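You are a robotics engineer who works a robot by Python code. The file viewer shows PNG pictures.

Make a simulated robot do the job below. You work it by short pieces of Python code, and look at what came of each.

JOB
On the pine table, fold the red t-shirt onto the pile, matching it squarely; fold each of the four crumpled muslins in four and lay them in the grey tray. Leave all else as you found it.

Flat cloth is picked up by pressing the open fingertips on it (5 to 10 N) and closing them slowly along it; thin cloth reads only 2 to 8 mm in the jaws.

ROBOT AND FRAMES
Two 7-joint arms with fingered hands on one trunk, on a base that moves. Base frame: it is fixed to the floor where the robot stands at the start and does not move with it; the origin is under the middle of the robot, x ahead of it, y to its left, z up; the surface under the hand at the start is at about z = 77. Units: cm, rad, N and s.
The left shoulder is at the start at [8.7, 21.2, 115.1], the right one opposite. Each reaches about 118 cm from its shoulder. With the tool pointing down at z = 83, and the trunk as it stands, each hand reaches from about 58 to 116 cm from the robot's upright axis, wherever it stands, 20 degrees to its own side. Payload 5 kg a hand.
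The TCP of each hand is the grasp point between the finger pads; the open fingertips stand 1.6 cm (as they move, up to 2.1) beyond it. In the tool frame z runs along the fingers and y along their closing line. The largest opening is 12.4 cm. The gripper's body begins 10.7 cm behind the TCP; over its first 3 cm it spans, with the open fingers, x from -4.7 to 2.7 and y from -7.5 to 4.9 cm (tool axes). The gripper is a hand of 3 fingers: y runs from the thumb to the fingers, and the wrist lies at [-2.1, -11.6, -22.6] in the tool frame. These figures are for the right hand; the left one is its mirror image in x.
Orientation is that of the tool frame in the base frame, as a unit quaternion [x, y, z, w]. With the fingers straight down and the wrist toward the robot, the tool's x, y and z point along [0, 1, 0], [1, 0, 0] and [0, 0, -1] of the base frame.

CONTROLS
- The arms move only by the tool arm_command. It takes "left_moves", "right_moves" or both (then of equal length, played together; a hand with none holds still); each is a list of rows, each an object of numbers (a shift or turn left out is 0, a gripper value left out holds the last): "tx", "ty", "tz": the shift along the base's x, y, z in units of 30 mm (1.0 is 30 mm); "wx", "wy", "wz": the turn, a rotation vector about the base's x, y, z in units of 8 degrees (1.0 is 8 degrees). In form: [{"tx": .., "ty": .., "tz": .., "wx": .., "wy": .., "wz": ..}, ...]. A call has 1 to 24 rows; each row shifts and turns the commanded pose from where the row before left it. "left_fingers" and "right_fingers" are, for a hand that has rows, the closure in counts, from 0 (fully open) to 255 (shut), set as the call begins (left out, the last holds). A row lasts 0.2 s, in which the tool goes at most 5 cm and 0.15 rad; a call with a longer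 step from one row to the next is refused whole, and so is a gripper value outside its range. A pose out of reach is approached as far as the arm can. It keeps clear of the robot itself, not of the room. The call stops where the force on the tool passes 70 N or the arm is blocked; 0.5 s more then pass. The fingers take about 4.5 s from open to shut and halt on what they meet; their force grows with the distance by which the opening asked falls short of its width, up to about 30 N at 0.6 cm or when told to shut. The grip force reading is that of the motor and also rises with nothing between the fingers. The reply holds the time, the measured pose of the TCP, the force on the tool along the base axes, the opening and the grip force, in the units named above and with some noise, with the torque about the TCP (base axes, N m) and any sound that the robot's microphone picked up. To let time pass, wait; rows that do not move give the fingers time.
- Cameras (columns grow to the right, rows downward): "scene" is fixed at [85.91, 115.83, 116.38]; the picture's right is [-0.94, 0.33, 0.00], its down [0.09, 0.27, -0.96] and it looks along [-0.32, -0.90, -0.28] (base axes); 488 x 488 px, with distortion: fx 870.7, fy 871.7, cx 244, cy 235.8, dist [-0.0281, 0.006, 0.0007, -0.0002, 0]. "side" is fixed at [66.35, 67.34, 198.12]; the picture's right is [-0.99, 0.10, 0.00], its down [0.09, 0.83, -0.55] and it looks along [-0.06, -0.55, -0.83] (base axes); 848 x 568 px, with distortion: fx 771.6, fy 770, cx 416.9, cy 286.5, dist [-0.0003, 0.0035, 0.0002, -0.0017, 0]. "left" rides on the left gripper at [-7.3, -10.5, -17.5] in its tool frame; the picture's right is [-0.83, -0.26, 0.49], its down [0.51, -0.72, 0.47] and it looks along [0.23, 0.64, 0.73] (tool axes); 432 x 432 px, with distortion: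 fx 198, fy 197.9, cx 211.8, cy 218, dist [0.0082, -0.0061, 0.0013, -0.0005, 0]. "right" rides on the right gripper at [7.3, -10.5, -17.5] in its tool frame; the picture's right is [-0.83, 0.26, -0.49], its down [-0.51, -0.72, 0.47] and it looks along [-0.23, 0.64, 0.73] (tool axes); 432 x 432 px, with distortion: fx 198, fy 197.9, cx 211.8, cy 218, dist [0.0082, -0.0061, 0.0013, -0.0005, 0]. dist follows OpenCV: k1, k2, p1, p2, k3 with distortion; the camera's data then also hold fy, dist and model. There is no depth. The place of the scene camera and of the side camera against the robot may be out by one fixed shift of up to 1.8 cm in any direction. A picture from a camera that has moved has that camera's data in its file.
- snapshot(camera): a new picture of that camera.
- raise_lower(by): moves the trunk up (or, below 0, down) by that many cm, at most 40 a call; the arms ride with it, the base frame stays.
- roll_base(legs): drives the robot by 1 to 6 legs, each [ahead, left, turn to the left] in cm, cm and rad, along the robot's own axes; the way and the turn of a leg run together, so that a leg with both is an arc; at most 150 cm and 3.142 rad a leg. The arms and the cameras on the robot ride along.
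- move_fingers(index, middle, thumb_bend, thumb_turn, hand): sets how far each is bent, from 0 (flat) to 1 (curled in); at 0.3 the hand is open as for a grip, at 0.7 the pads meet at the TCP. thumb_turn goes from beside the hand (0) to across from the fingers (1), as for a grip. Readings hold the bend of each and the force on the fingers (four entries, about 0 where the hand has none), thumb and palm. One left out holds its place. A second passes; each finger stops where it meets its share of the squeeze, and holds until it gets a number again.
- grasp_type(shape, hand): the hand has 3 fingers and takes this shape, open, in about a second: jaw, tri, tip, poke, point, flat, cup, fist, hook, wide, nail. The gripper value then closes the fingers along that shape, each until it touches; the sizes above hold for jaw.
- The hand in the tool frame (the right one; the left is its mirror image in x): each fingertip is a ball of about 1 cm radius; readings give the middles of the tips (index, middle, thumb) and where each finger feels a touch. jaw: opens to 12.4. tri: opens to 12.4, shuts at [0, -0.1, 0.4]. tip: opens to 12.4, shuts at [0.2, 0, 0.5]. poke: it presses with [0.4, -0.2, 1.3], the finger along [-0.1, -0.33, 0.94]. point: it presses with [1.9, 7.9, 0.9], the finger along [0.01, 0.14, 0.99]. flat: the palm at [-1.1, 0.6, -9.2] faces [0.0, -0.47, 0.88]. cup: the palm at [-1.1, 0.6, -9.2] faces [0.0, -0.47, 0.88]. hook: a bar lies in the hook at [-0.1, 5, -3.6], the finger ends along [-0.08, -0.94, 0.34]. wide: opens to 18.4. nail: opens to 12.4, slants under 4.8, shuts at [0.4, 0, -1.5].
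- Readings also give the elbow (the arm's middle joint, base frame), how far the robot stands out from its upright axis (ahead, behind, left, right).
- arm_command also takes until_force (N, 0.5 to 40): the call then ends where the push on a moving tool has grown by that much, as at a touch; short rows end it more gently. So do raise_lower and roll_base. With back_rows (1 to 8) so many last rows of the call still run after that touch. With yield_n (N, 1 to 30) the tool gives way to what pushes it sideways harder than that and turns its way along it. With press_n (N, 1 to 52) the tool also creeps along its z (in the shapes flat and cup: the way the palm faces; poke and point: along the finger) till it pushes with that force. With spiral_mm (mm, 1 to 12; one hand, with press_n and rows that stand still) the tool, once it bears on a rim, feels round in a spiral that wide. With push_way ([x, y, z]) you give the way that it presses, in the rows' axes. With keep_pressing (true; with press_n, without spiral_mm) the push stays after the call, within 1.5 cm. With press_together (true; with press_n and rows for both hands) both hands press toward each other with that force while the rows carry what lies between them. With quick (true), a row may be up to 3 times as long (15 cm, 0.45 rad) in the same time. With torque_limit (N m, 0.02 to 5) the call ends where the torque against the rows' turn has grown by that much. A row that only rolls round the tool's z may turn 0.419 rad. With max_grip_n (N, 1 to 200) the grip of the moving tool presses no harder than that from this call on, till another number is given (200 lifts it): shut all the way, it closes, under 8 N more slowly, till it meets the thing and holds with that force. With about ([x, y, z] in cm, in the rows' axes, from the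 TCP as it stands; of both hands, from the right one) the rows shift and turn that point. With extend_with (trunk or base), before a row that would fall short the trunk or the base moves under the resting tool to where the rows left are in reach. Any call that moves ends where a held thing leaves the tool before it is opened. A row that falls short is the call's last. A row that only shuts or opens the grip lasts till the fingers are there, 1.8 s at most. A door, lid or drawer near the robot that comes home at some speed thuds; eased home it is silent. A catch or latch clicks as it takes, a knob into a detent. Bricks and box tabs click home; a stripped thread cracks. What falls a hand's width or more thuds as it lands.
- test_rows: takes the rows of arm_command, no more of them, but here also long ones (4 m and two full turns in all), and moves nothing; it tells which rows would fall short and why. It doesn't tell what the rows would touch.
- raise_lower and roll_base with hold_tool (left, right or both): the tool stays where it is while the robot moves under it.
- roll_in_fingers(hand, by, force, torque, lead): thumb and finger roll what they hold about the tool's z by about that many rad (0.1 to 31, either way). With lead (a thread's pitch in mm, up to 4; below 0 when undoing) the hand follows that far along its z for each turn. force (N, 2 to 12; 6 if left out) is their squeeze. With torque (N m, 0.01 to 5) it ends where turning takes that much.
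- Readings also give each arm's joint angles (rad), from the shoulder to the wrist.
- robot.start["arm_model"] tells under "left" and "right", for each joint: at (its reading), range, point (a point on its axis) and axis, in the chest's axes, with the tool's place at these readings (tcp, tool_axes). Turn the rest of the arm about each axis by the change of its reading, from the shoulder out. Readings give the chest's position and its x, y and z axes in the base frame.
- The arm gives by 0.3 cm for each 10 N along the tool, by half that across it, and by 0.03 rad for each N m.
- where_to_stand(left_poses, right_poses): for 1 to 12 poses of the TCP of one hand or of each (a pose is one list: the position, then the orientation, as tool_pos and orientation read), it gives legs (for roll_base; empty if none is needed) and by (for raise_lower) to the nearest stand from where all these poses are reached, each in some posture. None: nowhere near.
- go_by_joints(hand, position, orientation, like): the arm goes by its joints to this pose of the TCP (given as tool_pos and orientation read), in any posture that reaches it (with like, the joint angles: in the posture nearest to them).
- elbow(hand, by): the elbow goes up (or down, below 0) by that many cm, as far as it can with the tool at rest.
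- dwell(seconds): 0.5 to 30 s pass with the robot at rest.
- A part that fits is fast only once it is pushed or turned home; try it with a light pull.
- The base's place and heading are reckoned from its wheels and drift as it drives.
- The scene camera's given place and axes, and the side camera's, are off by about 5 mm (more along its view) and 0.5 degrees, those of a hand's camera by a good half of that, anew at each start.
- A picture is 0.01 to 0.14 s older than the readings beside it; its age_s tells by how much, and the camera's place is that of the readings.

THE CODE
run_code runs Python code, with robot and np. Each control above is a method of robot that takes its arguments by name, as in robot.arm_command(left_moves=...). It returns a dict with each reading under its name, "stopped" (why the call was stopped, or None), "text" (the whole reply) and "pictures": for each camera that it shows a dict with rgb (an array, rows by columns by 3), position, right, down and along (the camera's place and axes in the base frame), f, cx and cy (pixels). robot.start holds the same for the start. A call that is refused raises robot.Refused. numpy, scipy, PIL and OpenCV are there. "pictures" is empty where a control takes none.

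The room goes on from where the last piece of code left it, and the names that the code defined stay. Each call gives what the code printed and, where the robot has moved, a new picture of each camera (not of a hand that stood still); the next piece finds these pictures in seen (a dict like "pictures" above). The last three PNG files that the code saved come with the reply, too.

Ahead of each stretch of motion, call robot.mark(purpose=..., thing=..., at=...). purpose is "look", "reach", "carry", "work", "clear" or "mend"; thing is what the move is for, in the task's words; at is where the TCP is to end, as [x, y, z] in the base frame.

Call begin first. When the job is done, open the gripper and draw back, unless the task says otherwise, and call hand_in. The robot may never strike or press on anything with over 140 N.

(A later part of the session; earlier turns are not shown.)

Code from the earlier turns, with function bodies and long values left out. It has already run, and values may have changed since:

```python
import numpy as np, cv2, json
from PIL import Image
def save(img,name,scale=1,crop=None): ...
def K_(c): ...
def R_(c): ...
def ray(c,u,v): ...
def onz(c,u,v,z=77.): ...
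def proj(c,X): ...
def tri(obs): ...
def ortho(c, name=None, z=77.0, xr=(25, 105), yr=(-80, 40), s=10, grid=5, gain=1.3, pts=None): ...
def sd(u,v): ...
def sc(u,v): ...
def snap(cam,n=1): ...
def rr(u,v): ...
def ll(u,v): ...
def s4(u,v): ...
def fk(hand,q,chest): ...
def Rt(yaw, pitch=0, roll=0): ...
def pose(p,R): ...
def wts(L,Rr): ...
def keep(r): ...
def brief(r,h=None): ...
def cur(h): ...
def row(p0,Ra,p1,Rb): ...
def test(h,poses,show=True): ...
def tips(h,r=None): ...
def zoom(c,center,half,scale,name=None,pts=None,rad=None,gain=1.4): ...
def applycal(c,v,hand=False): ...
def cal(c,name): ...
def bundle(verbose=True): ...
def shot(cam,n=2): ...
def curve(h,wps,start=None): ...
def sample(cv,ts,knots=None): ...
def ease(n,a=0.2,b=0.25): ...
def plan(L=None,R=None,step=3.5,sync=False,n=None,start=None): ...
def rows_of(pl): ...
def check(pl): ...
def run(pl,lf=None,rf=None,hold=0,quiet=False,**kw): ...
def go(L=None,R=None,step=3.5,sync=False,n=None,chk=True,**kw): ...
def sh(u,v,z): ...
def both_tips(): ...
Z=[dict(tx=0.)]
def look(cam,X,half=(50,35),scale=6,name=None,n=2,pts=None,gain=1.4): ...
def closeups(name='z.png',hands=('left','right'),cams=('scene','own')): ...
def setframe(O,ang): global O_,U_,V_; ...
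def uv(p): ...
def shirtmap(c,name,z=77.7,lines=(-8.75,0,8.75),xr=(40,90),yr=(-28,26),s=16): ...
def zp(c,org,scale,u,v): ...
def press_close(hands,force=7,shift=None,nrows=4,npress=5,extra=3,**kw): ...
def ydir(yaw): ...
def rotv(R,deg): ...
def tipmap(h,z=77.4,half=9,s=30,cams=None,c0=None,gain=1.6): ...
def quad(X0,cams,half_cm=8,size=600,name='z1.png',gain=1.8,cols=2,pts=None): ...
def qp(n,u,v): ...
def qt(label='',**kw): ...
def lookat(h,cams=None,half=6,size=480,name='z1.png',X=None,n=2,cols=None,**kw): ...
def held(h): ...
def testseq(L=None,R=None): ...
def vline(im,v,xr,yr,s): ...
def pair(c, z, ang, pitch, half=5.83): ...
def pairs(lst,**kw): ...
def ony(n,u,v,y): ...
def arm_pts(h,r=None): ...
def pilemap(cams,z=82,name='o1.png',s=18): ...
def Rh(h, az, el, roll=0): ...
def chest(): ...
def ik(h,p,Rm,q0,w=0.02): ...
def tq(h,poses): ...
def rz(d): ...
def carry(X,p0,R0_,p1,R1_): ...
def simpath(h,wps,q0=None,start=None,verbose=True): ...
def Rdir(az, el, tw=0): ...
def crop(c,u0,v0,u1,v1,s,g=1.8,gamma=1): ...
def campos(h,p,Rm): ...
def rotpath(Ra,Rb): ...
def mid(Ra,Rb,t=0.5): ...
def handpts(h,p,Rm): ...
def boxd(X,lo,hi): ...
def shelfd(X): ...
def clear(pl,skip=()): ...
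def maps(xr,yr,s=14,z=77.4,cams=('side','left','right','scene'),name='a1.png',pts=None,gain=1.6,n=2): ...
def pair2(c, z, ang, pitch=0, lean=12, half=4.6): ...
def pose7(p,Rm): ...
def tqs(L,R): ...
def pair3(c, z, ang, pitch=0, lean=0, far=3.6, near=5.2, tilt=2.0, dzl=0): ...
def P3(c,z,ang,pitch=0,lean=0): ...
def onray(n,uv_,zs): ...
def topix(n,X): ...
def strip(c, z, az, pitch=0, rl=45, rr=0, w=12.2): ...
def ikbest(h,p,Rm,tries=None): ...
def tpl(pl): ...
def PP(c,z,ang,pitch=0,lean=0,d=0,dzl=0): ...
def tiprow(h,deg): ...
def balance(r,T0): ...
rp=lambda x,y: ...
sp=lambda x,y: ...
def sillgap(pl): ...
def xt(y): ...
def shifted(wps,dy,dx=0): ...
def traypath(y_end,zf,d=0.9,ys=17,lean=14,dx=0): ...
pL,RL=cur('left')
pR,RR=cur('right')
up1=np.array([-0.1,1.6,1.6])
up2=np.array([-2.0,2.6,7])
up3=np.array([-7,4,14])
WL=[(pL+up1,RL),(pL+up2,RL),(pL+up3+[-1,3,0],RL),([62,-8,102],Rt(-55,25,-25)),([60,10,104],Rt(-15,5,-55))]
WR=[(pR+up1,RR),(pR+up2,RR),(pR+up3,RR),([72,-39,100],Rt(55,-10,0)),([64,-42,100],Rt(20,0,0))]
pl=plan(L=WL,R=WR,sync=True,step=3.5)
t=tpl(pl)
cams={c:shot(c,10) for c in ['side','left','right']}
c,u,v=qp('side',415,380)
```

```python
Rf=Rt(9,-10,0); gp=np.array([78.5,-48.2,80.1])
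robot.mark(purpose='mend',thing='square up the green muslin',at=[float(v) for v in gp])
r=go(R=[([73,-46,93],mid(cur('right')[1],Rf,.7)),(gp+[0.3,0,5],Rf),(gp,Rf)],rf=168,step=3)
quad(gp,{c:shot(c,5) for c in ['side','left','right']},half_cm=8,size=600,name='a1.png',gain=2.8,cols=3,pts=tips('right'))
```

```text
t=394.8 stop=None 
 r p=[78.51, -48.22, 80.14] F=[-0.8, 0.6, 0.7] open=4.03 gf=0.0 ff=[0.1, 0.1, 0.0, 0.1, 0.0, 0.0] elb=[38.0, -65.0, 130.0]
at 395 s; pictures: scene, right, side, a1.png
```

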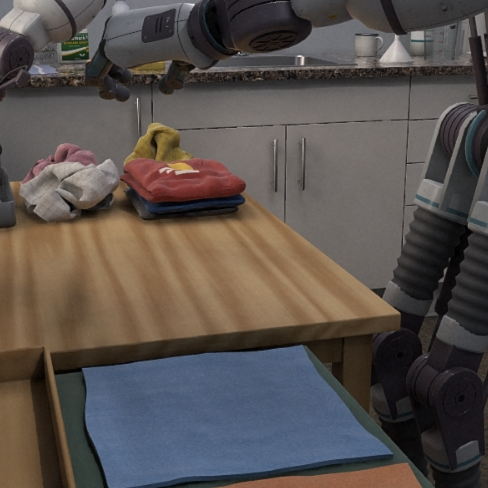

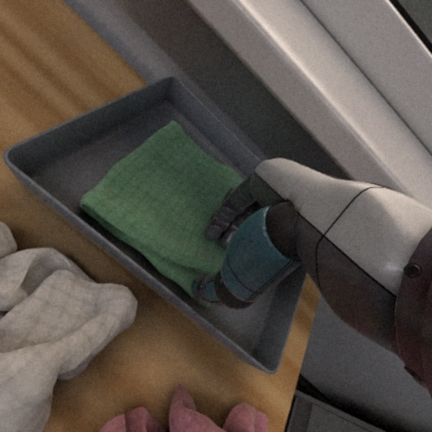

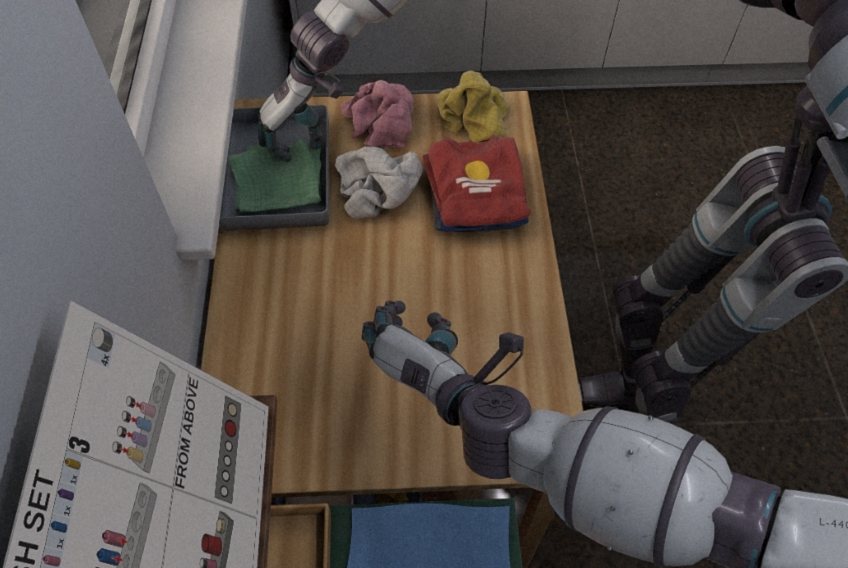

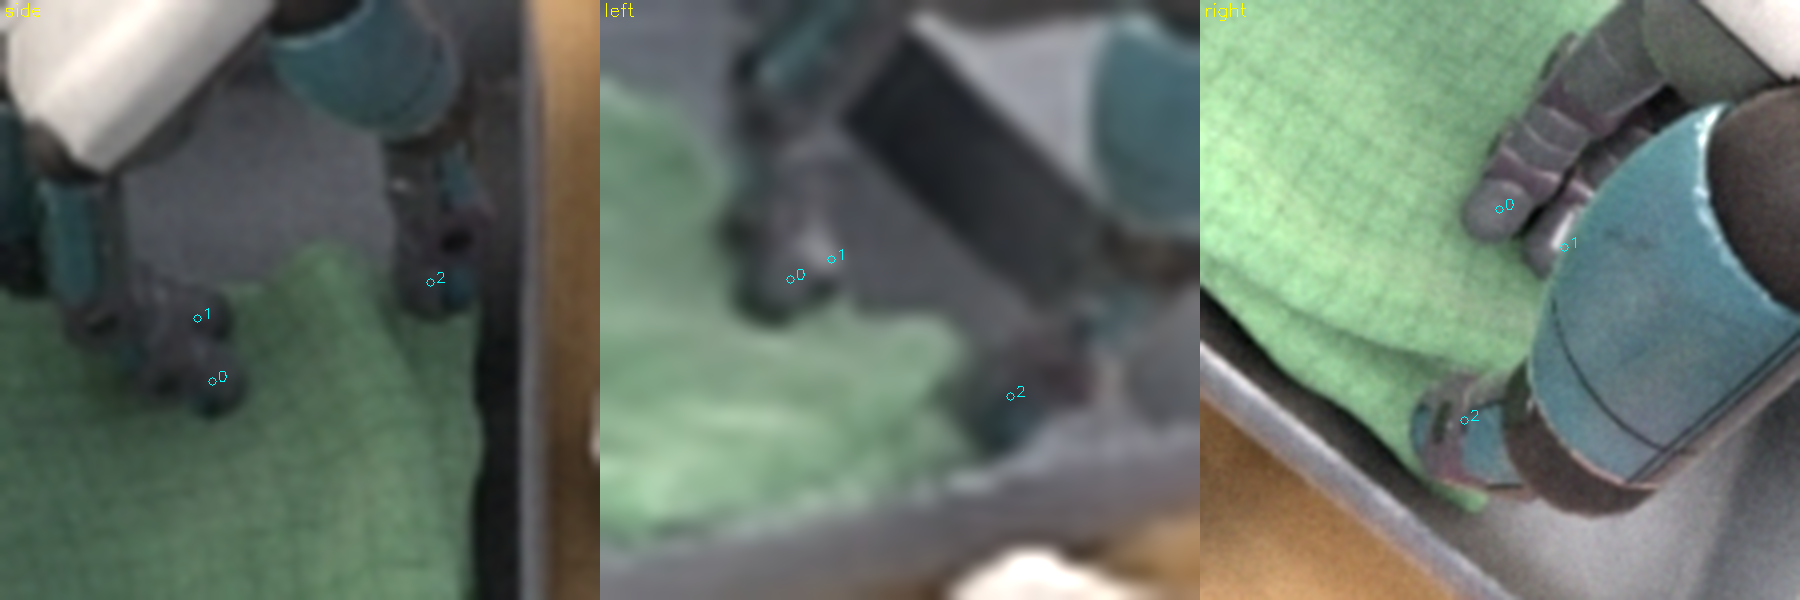

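```python
r=keep(robot.arm_command(right_moves=[dict(tz=0.0),dict(tz=-0.05),dict(tz=-0.06),dict(tz=-0.06)]+Z*5,right_fingers=255)); brief(r,'right'); print(r['right_fingertips'])
r=go(R=[cur('right')[0]+[-0.5,0.4,2.6]],step=1.0,hold=2)
quad(gp,{c:shot(c,5) for c in ['side','left','right']},half_cm=9,size=600,name='a1.png',gain=2.8,cols=3)
```

```text
t=398.6 stop=None 
 r p=[78.54, -48.24, 79.68] F=[-0.5, 0.3, 1.5] open=0.00 gf=30.1 ff=[0.0, 0.0, 0.0, 0.0, 0.0, 0.0] elb=[38.0, -64.0, 130.0]
[[0.94, 0.49, 0.49], [-1.47, 0.11, 0.28], [0.06, -0.93, 0.39]]
t=399.7 stop=None 
 r p=[77.97, -47.88, 82.15] F=[-1.0, 0.5, 0.2] open=0.00 gf=30.0 ff=[0.0, 0.2, 0.0, 0.0, 0.0, 0.1] elb=[37.0, -66.0, 131.0]
at 400 s; pictures: scene, right, side, a1.png
```

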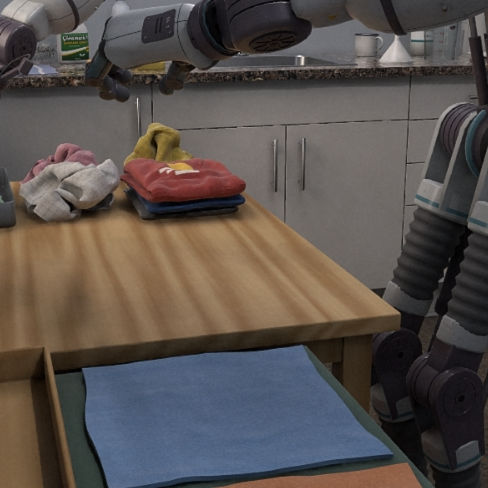

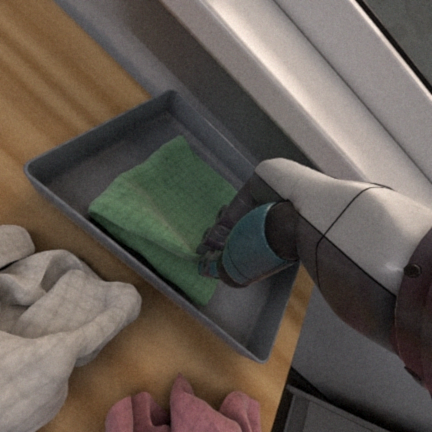

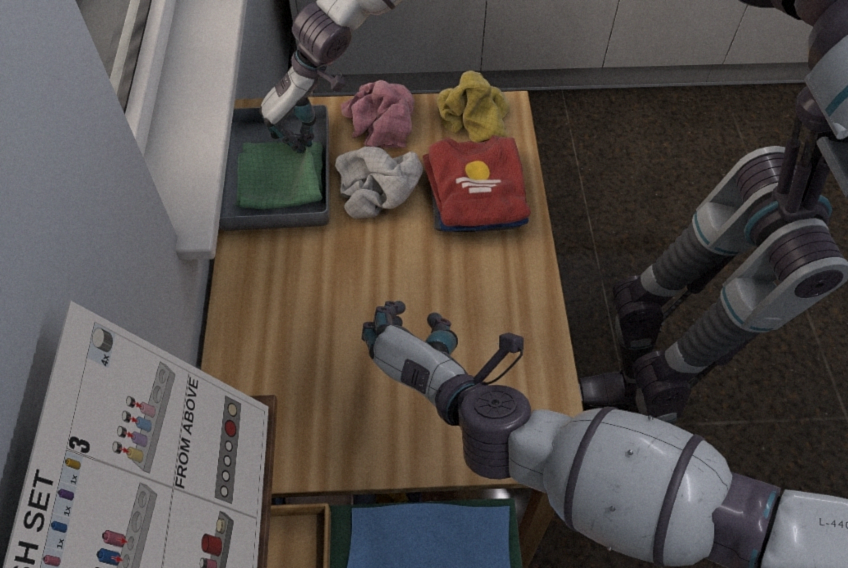

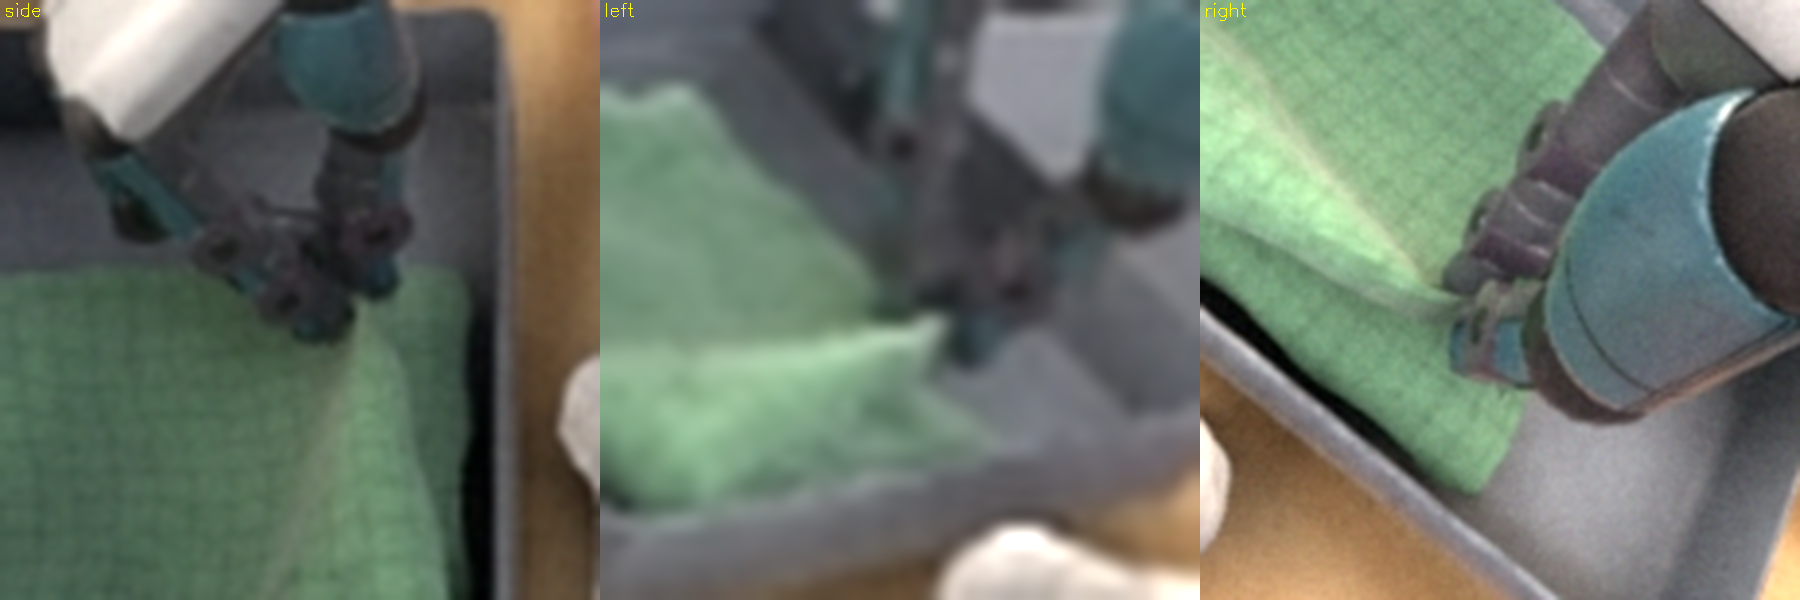

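```python
maps((70,98),(-62,-28),s=22,z=78.0,cams=('right','side'),gain=2.4,n=5)
```

```text
at 400 s; pictures: a1.png
```

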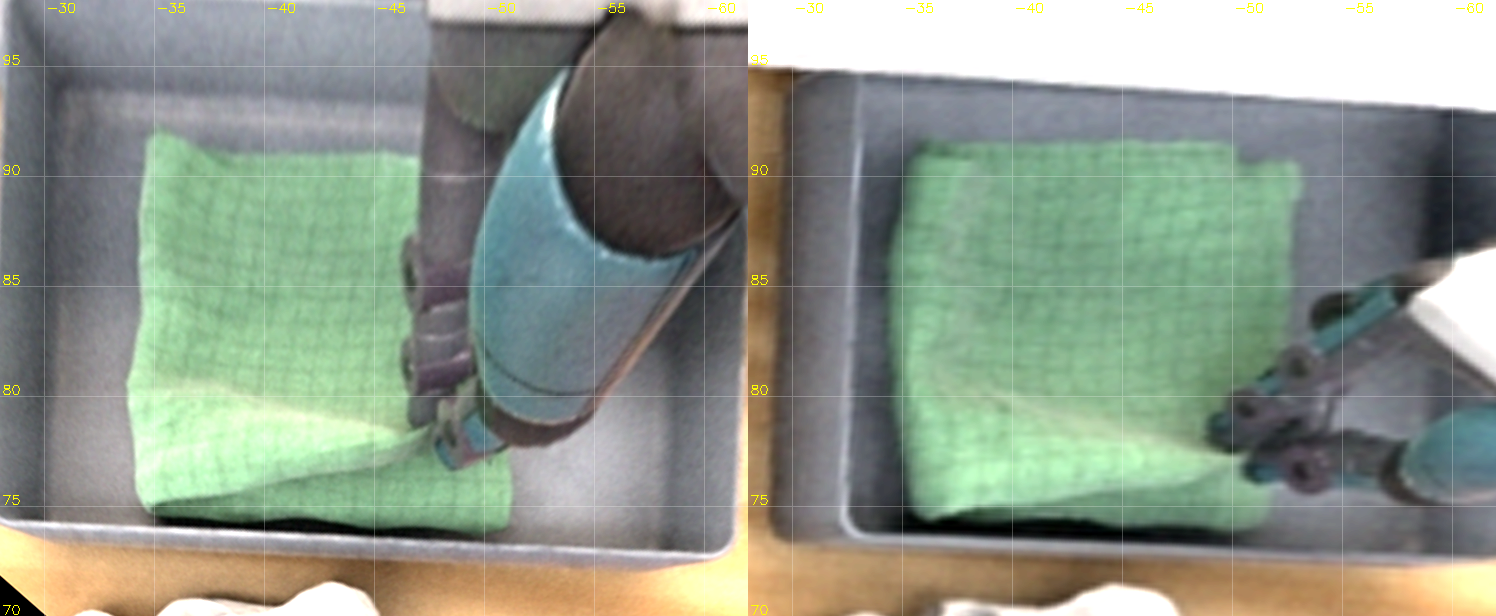

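```python
p=cur('right')[0]
r=go(R=[p+[-1.5,-1.4,-0.5]],step=0.8,quiet=True)
r=keep(robot.arm_command(right_moves=[dict(tx=0.1),dict(tx=0.1),dict(tz=0.0)],right_fingers=200)); brief(r,'right')
robot.mark(purpose='clear',thing='green muslin',at=[66,-41,98])
p=cur('right')[0]
r=go(R=[(p+[-0.3,0,6],Rf),([72,-46,95],Rt(5,-5,0)),([66,-42,98],Rt(0,0,0))],step=3)
maps((70,98),(-62,-28),s=22,z=78.0,cams=('right','side'),gain=2.4,n=5)
```

```text
t=401.9 stop=None 
 r p=[77.1, -49.27, 81.75] F=[-1.1, 0.3, 0.3] open=2.81 gf=0.1 ff=[0.1, 0.0, 0.0, 0.1, 0.0, 0.1] elb=[36.0, -66.0, 131.0]
t=404.3 stop=None 
 r p=[66.04, -41.97, 97.96] F=[-0.6, 0.5, 0.6] open=2.84 gf=0.1 ff=[0.0, 0.0, 0.0, 0.0, 0.0, 0.1] elb=[27.0, -74.0, 137.0]
at 404 s; pictures: scene, right, side, a1.png
```

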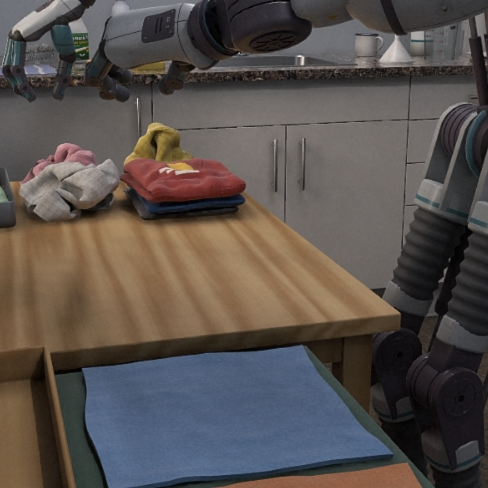

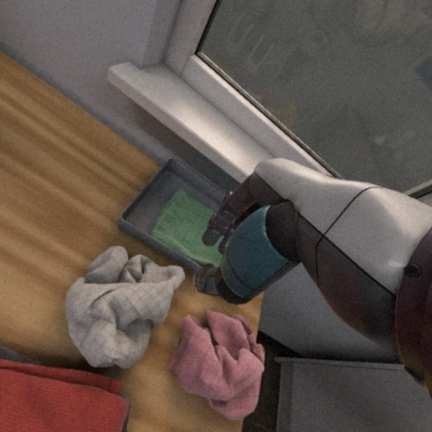

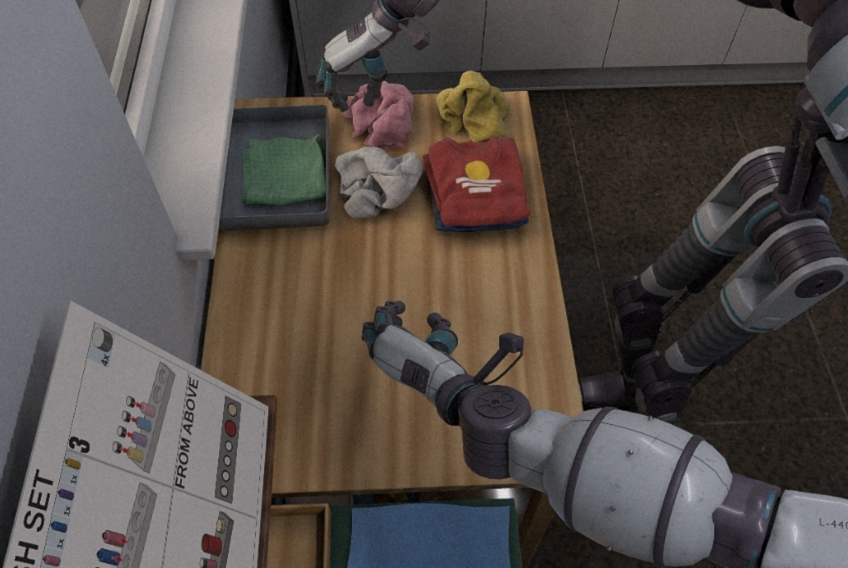

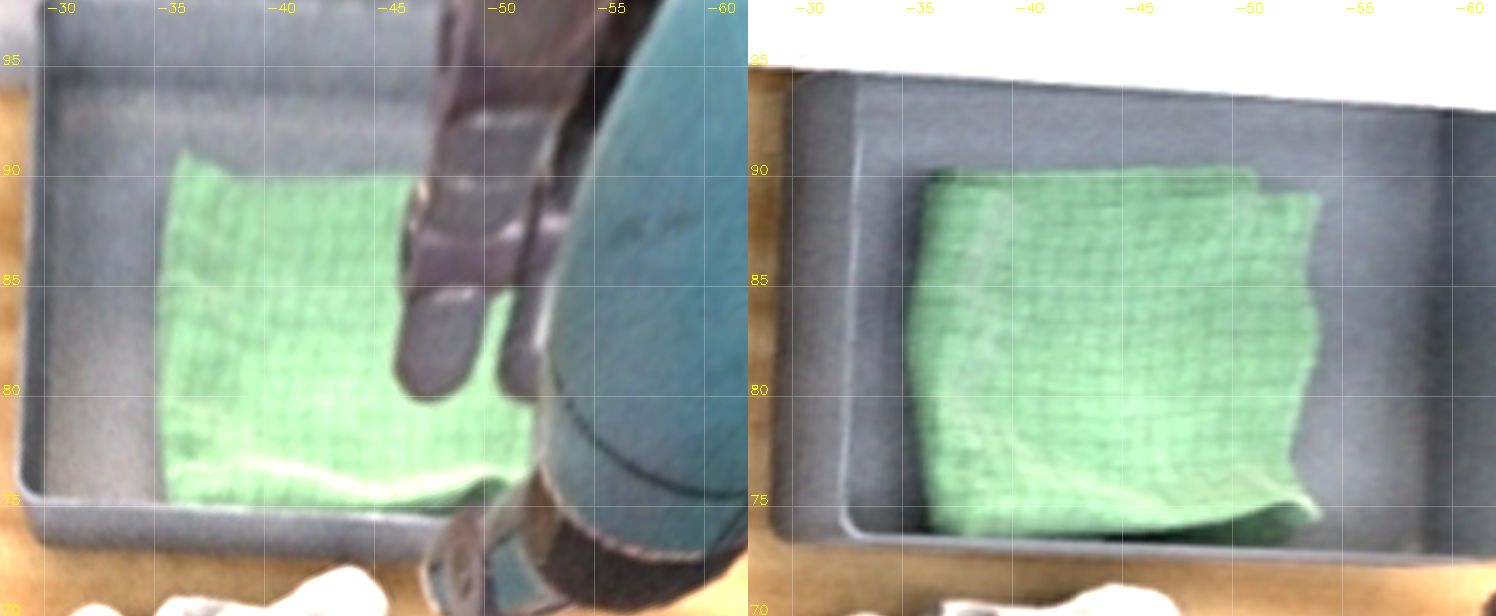

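```python
cams={c:shot(c,12) for c in ['right','side','scene','left']}
quad(np.array([63,-38,80.]),cams,half_cm=11.5,size=720,name='a1.png',gain=1.9)
quad(np.array([63,-55,80.]),cams,half_cm=11.5,size=720,name='a2.png',gain=1.9)
```

```text
at 404 s; pictures: a1.png, a2.png
```

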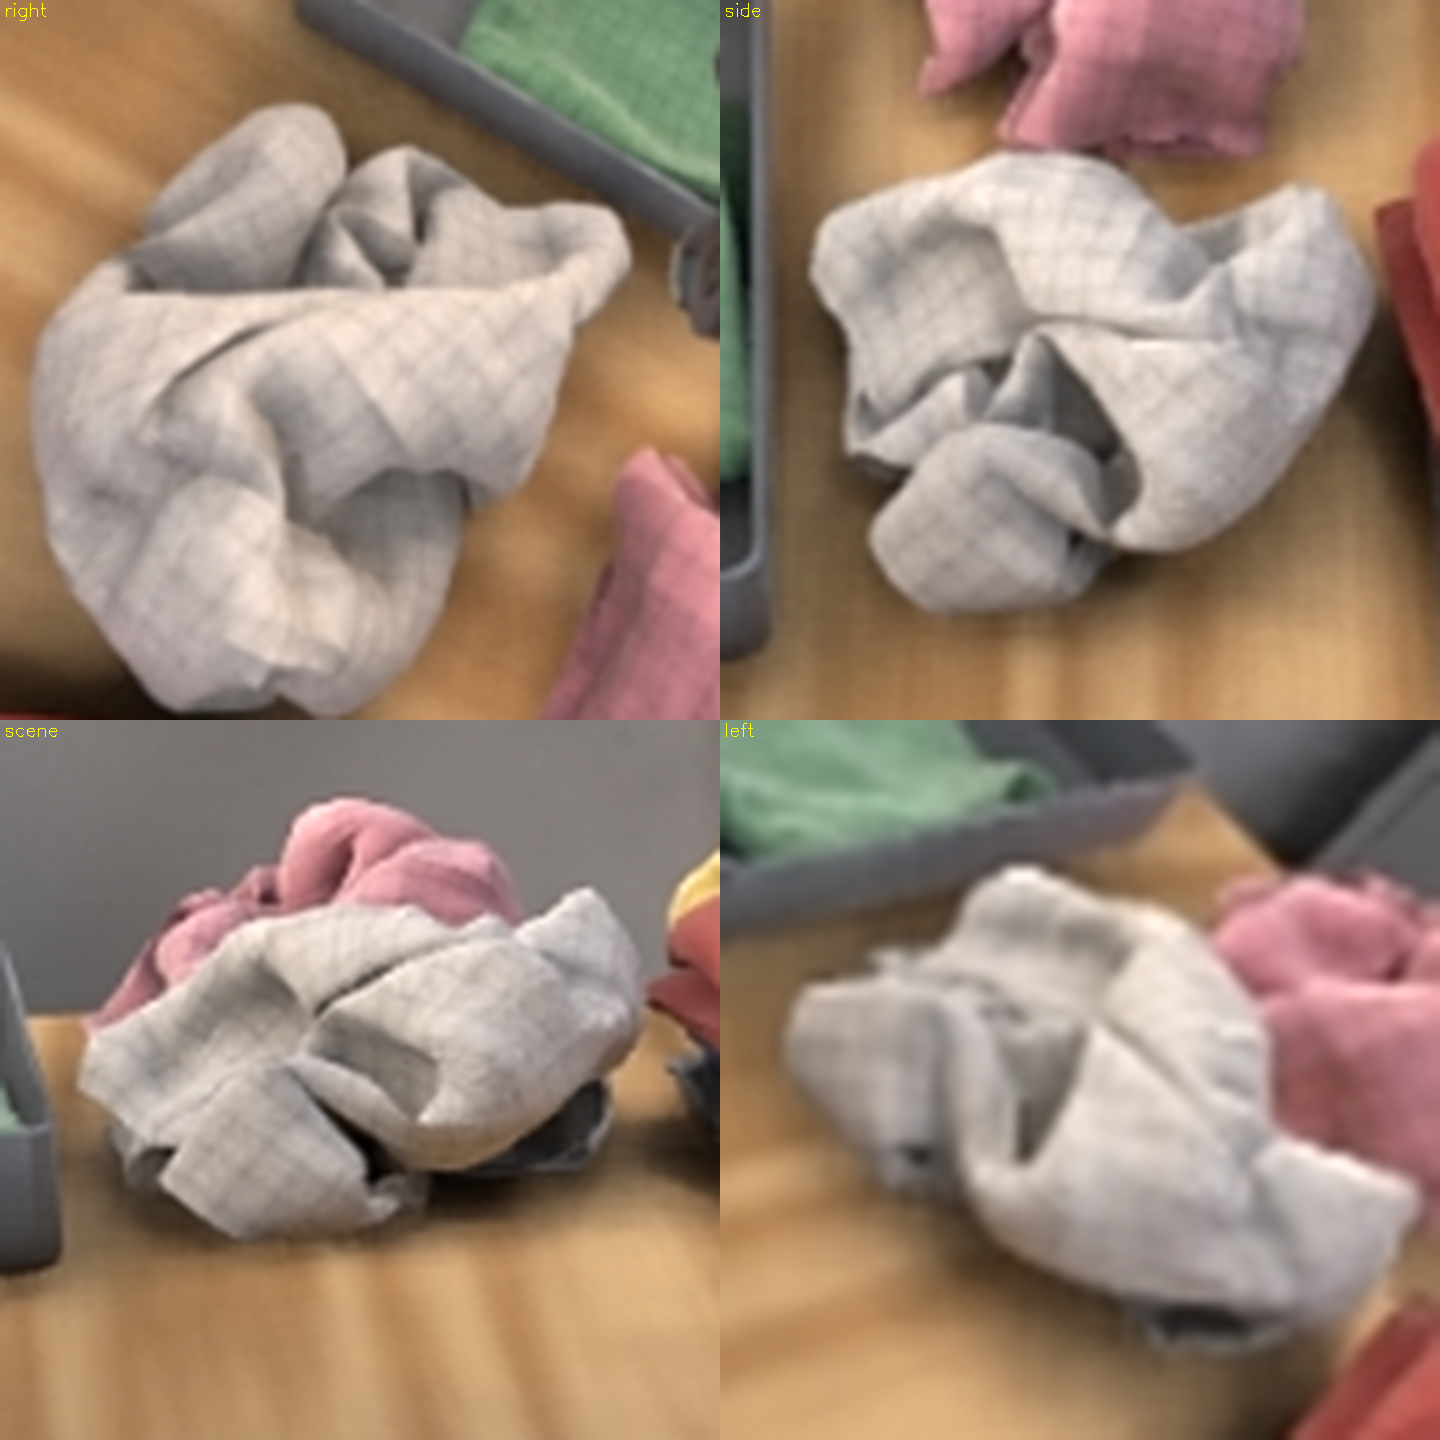

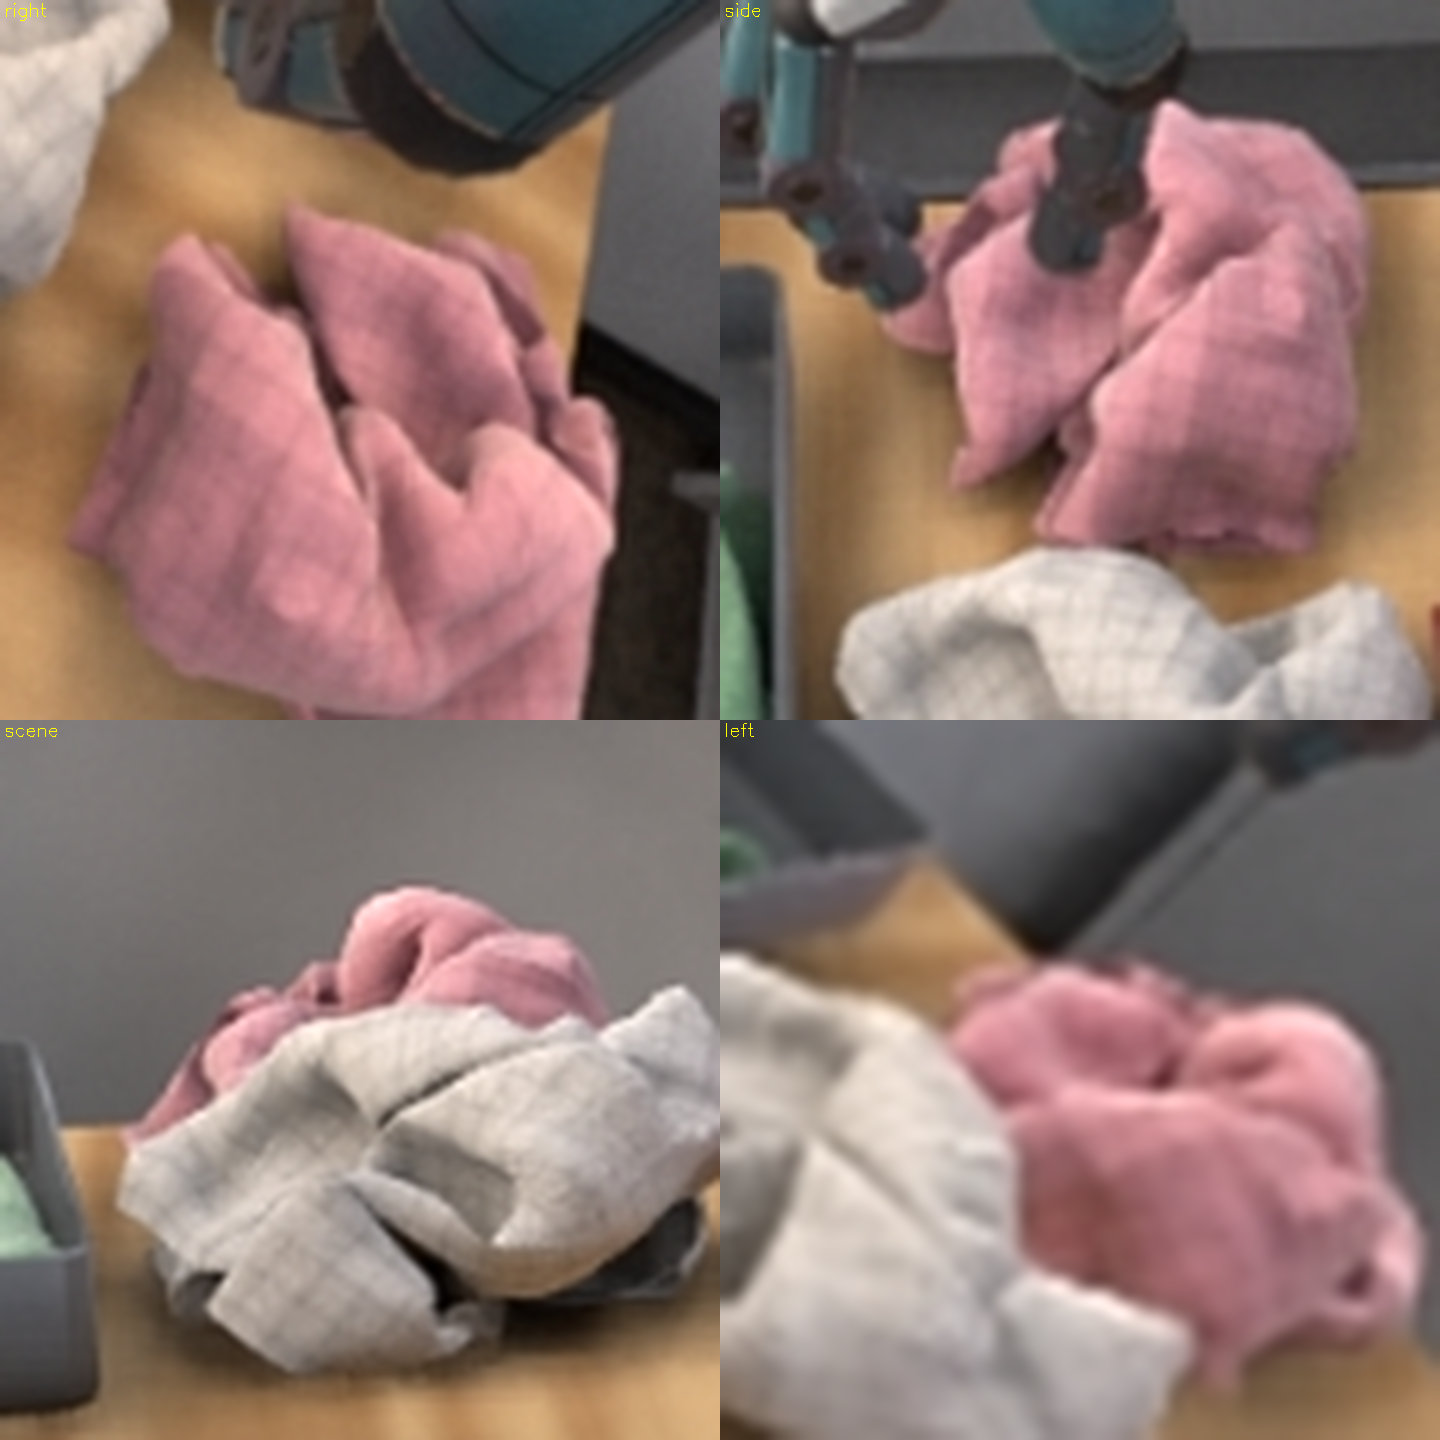

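```python
quad(np.array([63,-38,80.]),cams,half_cm=11.5,size=720,name='a1.png',gain=1.9)
qt('lobe top',side=(1000,428),scene=(290,1060),left=(935,995))
qt('lobe top2',side=(935,440),scene=(235,1075),left=(850,985))
qt('lobe far tip',side=(872,535),scene=(160,1182),left=(788,1045))
qt('lobe bottom',side=(930,612),scene=(240,1238))
qt('lobe near',side=(1110,530),scene=(415,1130),left=(1015,1165))
qt('near peak',side=(1305,185),scene=(588,888),left=(1415,1190))
qt('far lobe',side=(825,225),scene=(88,1050),right=(610,210))
qt('top',side=(1010,155),scene=(345,905))
Image.fromarray(np.hstack([ortho(cams[c],z=80,xr=(50,75),yr=(-50,-26),s=28,gain=1.7) for c in ('side','right')])).save('a1.png')
```

```text
lobe top [ 66.28 -32.81  82.19] [0.89 0.29 1.02]
lobe top2 [ 68.13 -32.12  81.66] [1.43 0.47 1.75]
lobe far tip [ 69.83 -32.49  77.9 ] [0.84 0.84 1.61]
lobe bottom [ 68.25 -30.75  77.26] [0.2 0.2]
lobe near [ 62.4  -31.7   79.91] [0.43 0.08 0.48]
near peak [ 55.49 -39.62  85.27] [0.41 0.3  0.49]
far lobe [ 70.92 -43.53  80.74] [0.43 0.26 0.26]
top [ 63.79 -41.9   85.21] [1. 1.]
at 404 s; pictures: a1.png
```

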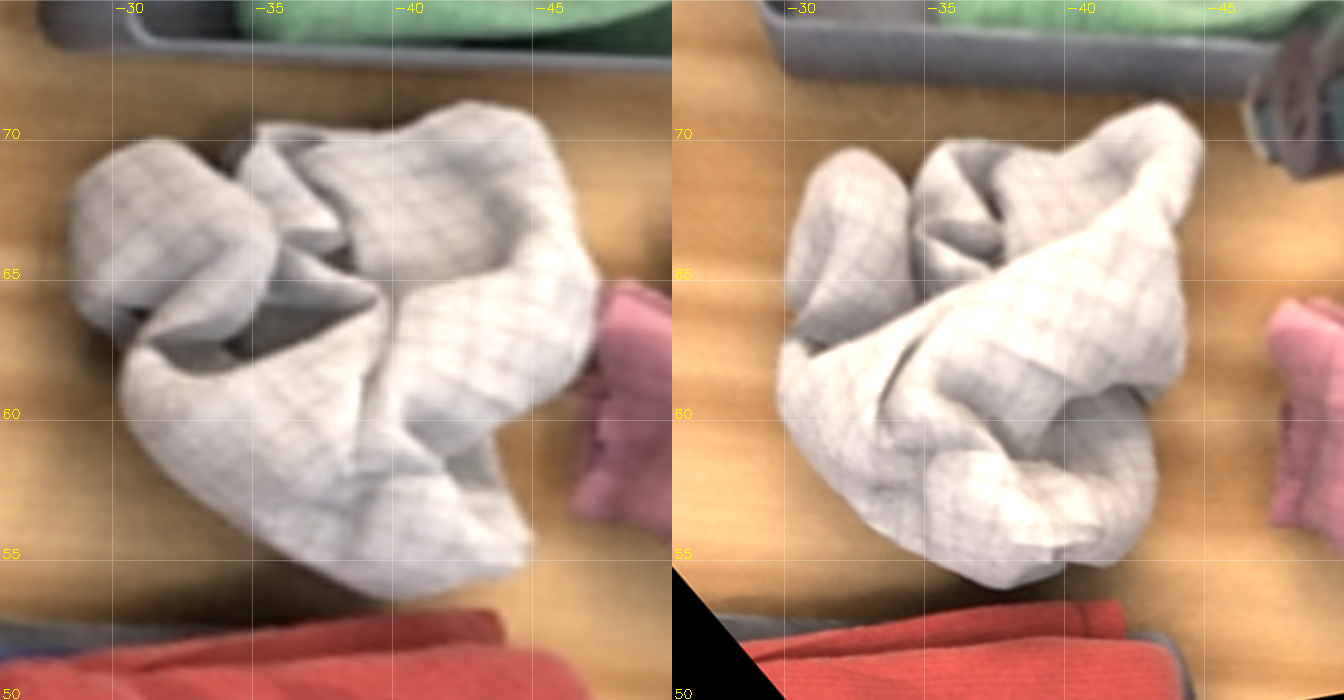

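```python
gp=np.array([66.9,-32.1,80.2]); Rw=Rt(80,0,0)
robot.mark(purpose='reach',thing='white muslin',at=[float(v) for v in gp])
r=go(R=[([67,-35,92],Rt(55,0,0)),(gp+[0,0,6],Rw),(gp,Rw)],rf=160,step=3)
r=keep(robot.arm_command(right_moves=Z,right_fingers=255)); brief(r,'right')
robot.mark(purpose='work',thing='shake out the white muslin',at=[60,-10,122])
r=go(R=[gp+[-0.5,1,6]],step=2)
```

```text
t=407.5 stop=None 
 r p=[66.95, -32.1, 80.23] F=[-0.9, 0.4, 0.7] open=4.55 gf=0.0 ff=[0.0, 0.0, 0.0, 0.0, 0.0, 0.1] elb=[36.0, -66.0, 125.0]
t=410.3 stop=None 
 r p=[66.9, -32.09, 80.22] F=[-0.5, 0.3, 0.7] open=0.00 gf=29.5 ff=[0.1, 0.0, 0.1, 0.0, 0.1, 0.0] elb=[36.0, -66.0, 125.0]
t=411.7 stop=None 
 r p=[66.28, -31.13, 86.2] F=[0.3, -0.6, 0.9] open=0.00 gf=29.3 ff=[0.0, 0.0, 0.1, 0.0, 0.0, 0.0] elb=[35.0, -67.0, 128.0]
at 412 s; pictures: scene, right, side
```

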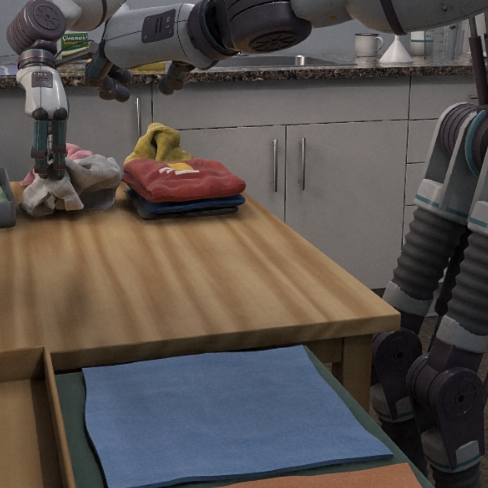

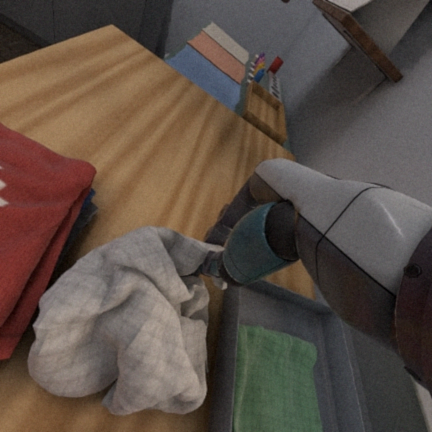

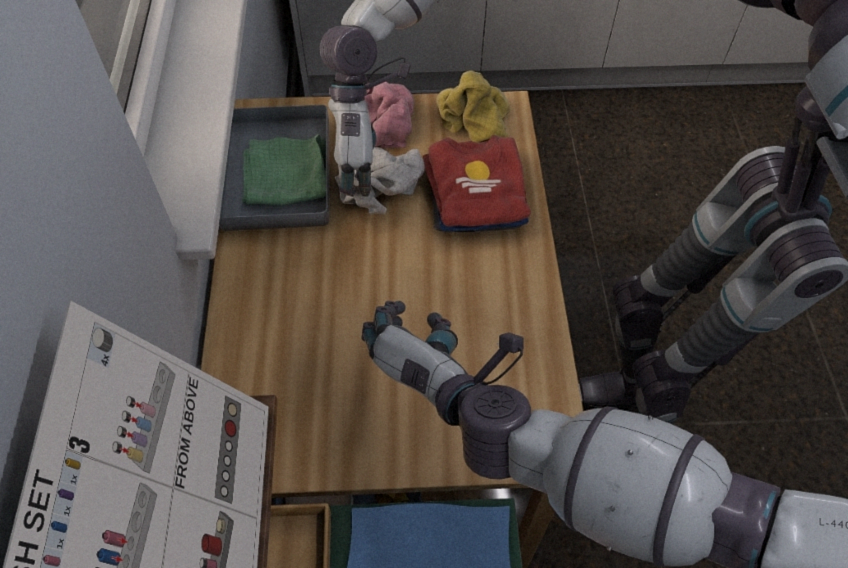

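```python
WR=[([65,-30,100],Rt(70,0,0)),([63,-22,118],Rt(45,5,5)),([61,-12,127],Rt(25,10,15))]
WL=[([60,14,102],Rh('left',-95,-10))]
pl=plan(L=WL,R=WR); t=tpl(pl); print(t,len(pl['right'][0])); clear(pl)
if t=='OK':
    r=run(pl,hold=3,lf=178); print(r['left_joint angles'], r['right_joint angles'])
    for _ in range(3): shot('scene',3)
    quad(np.array([61,-12,104.]),{c:shot(c,3) for c in ['left','right','side','scene']},half_cm=24,size=700,name='a1.png',gain=1.8)
```

```text
OK 18
left {}
right {}
t=417.1 stop=None 
 l p=[60.02, 14.0, 102.07] F=[-0.1, 1.3, -0.1] open=3.80 gf=0.0 ff=[0.1, 0.0, 0.1, 0.0, 0.1, 0.0] elb=[10.0, 52.0, 116.0] 
 r p=[61.0, -11.94, 127.04] F=[-0.9, 0.1, 0.6] open=0.00 gf=30.6 ff=[0.0, 0.1, 0.0, 0.1, 0.0, 0.1] elb=[34.0, -66.0, 151.0]
[0.464, 1.148, -0.632, 1.749, 2.773, -0.585, -0.326] [2.258, 0.829, -1.904, 2.154, 1.257, -0.74, 1.183]
at 418 s; pictures: scene, right, left, side, a1.png
```

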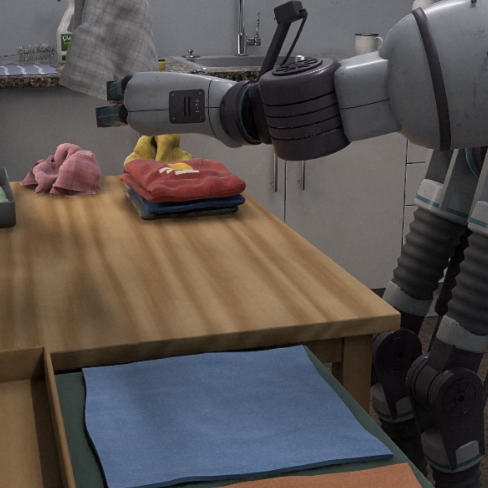

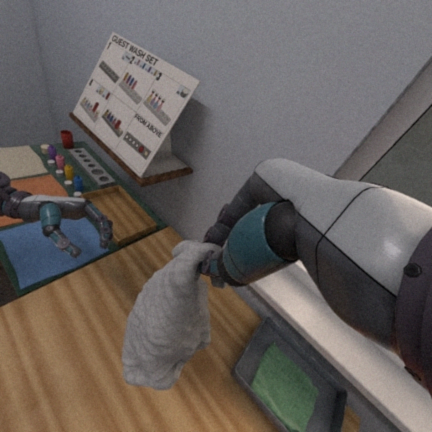

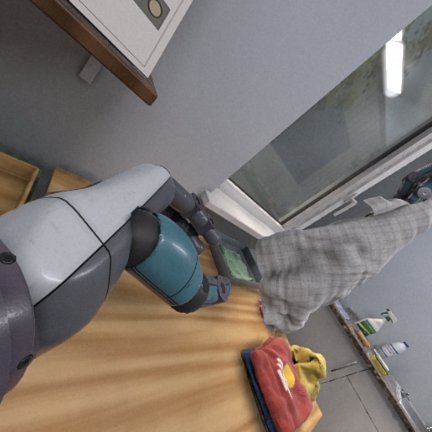

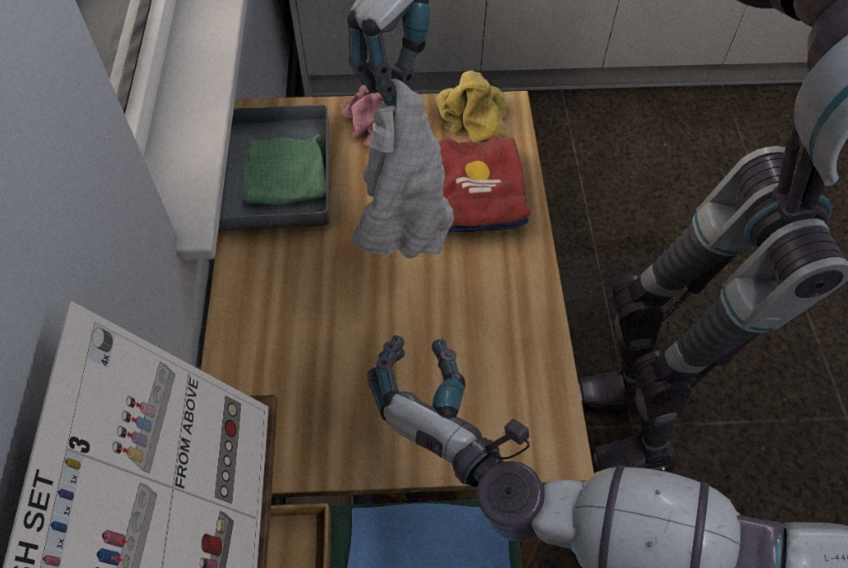

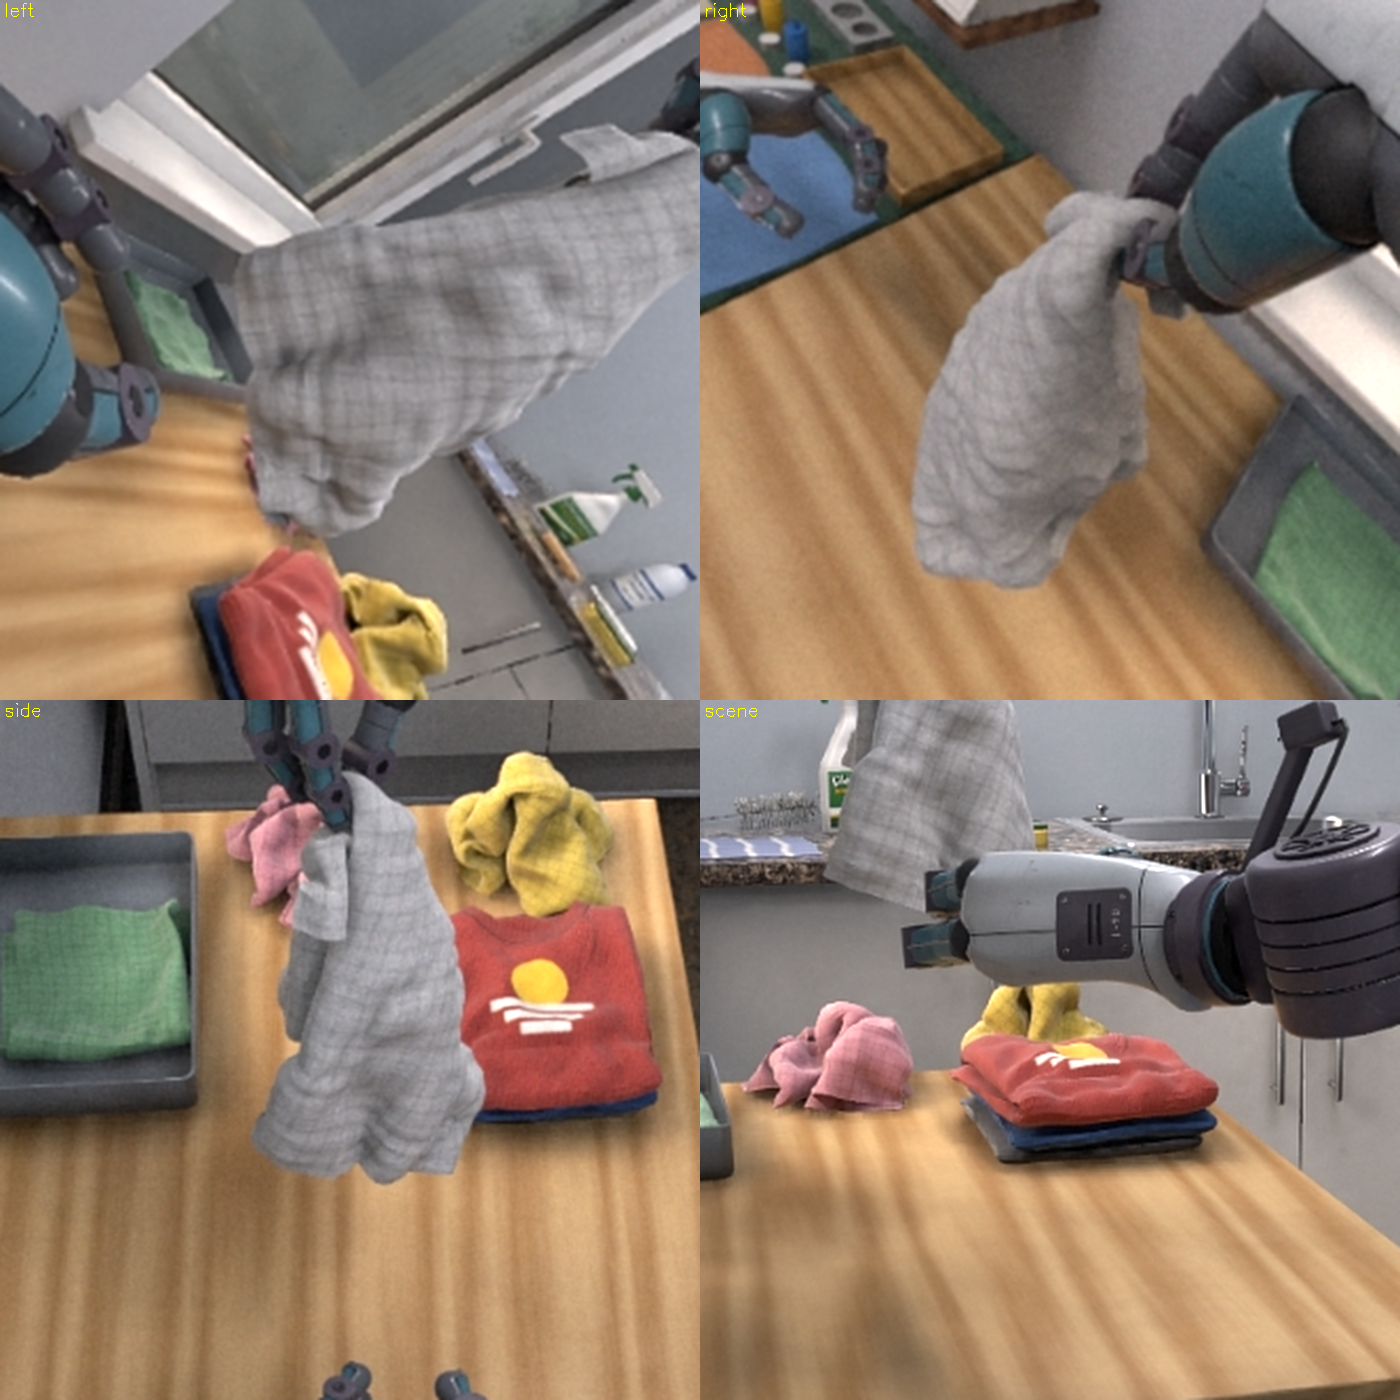

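```python
cams={c:shot(c,8) for c in ['left','right','side','scene']}
quad(np.array([61,-12,101.]),cams,half_cm=12,size=720,name='a1.png',gain=1.8)
```

```text
at 418 s; pictures: a1.png
```

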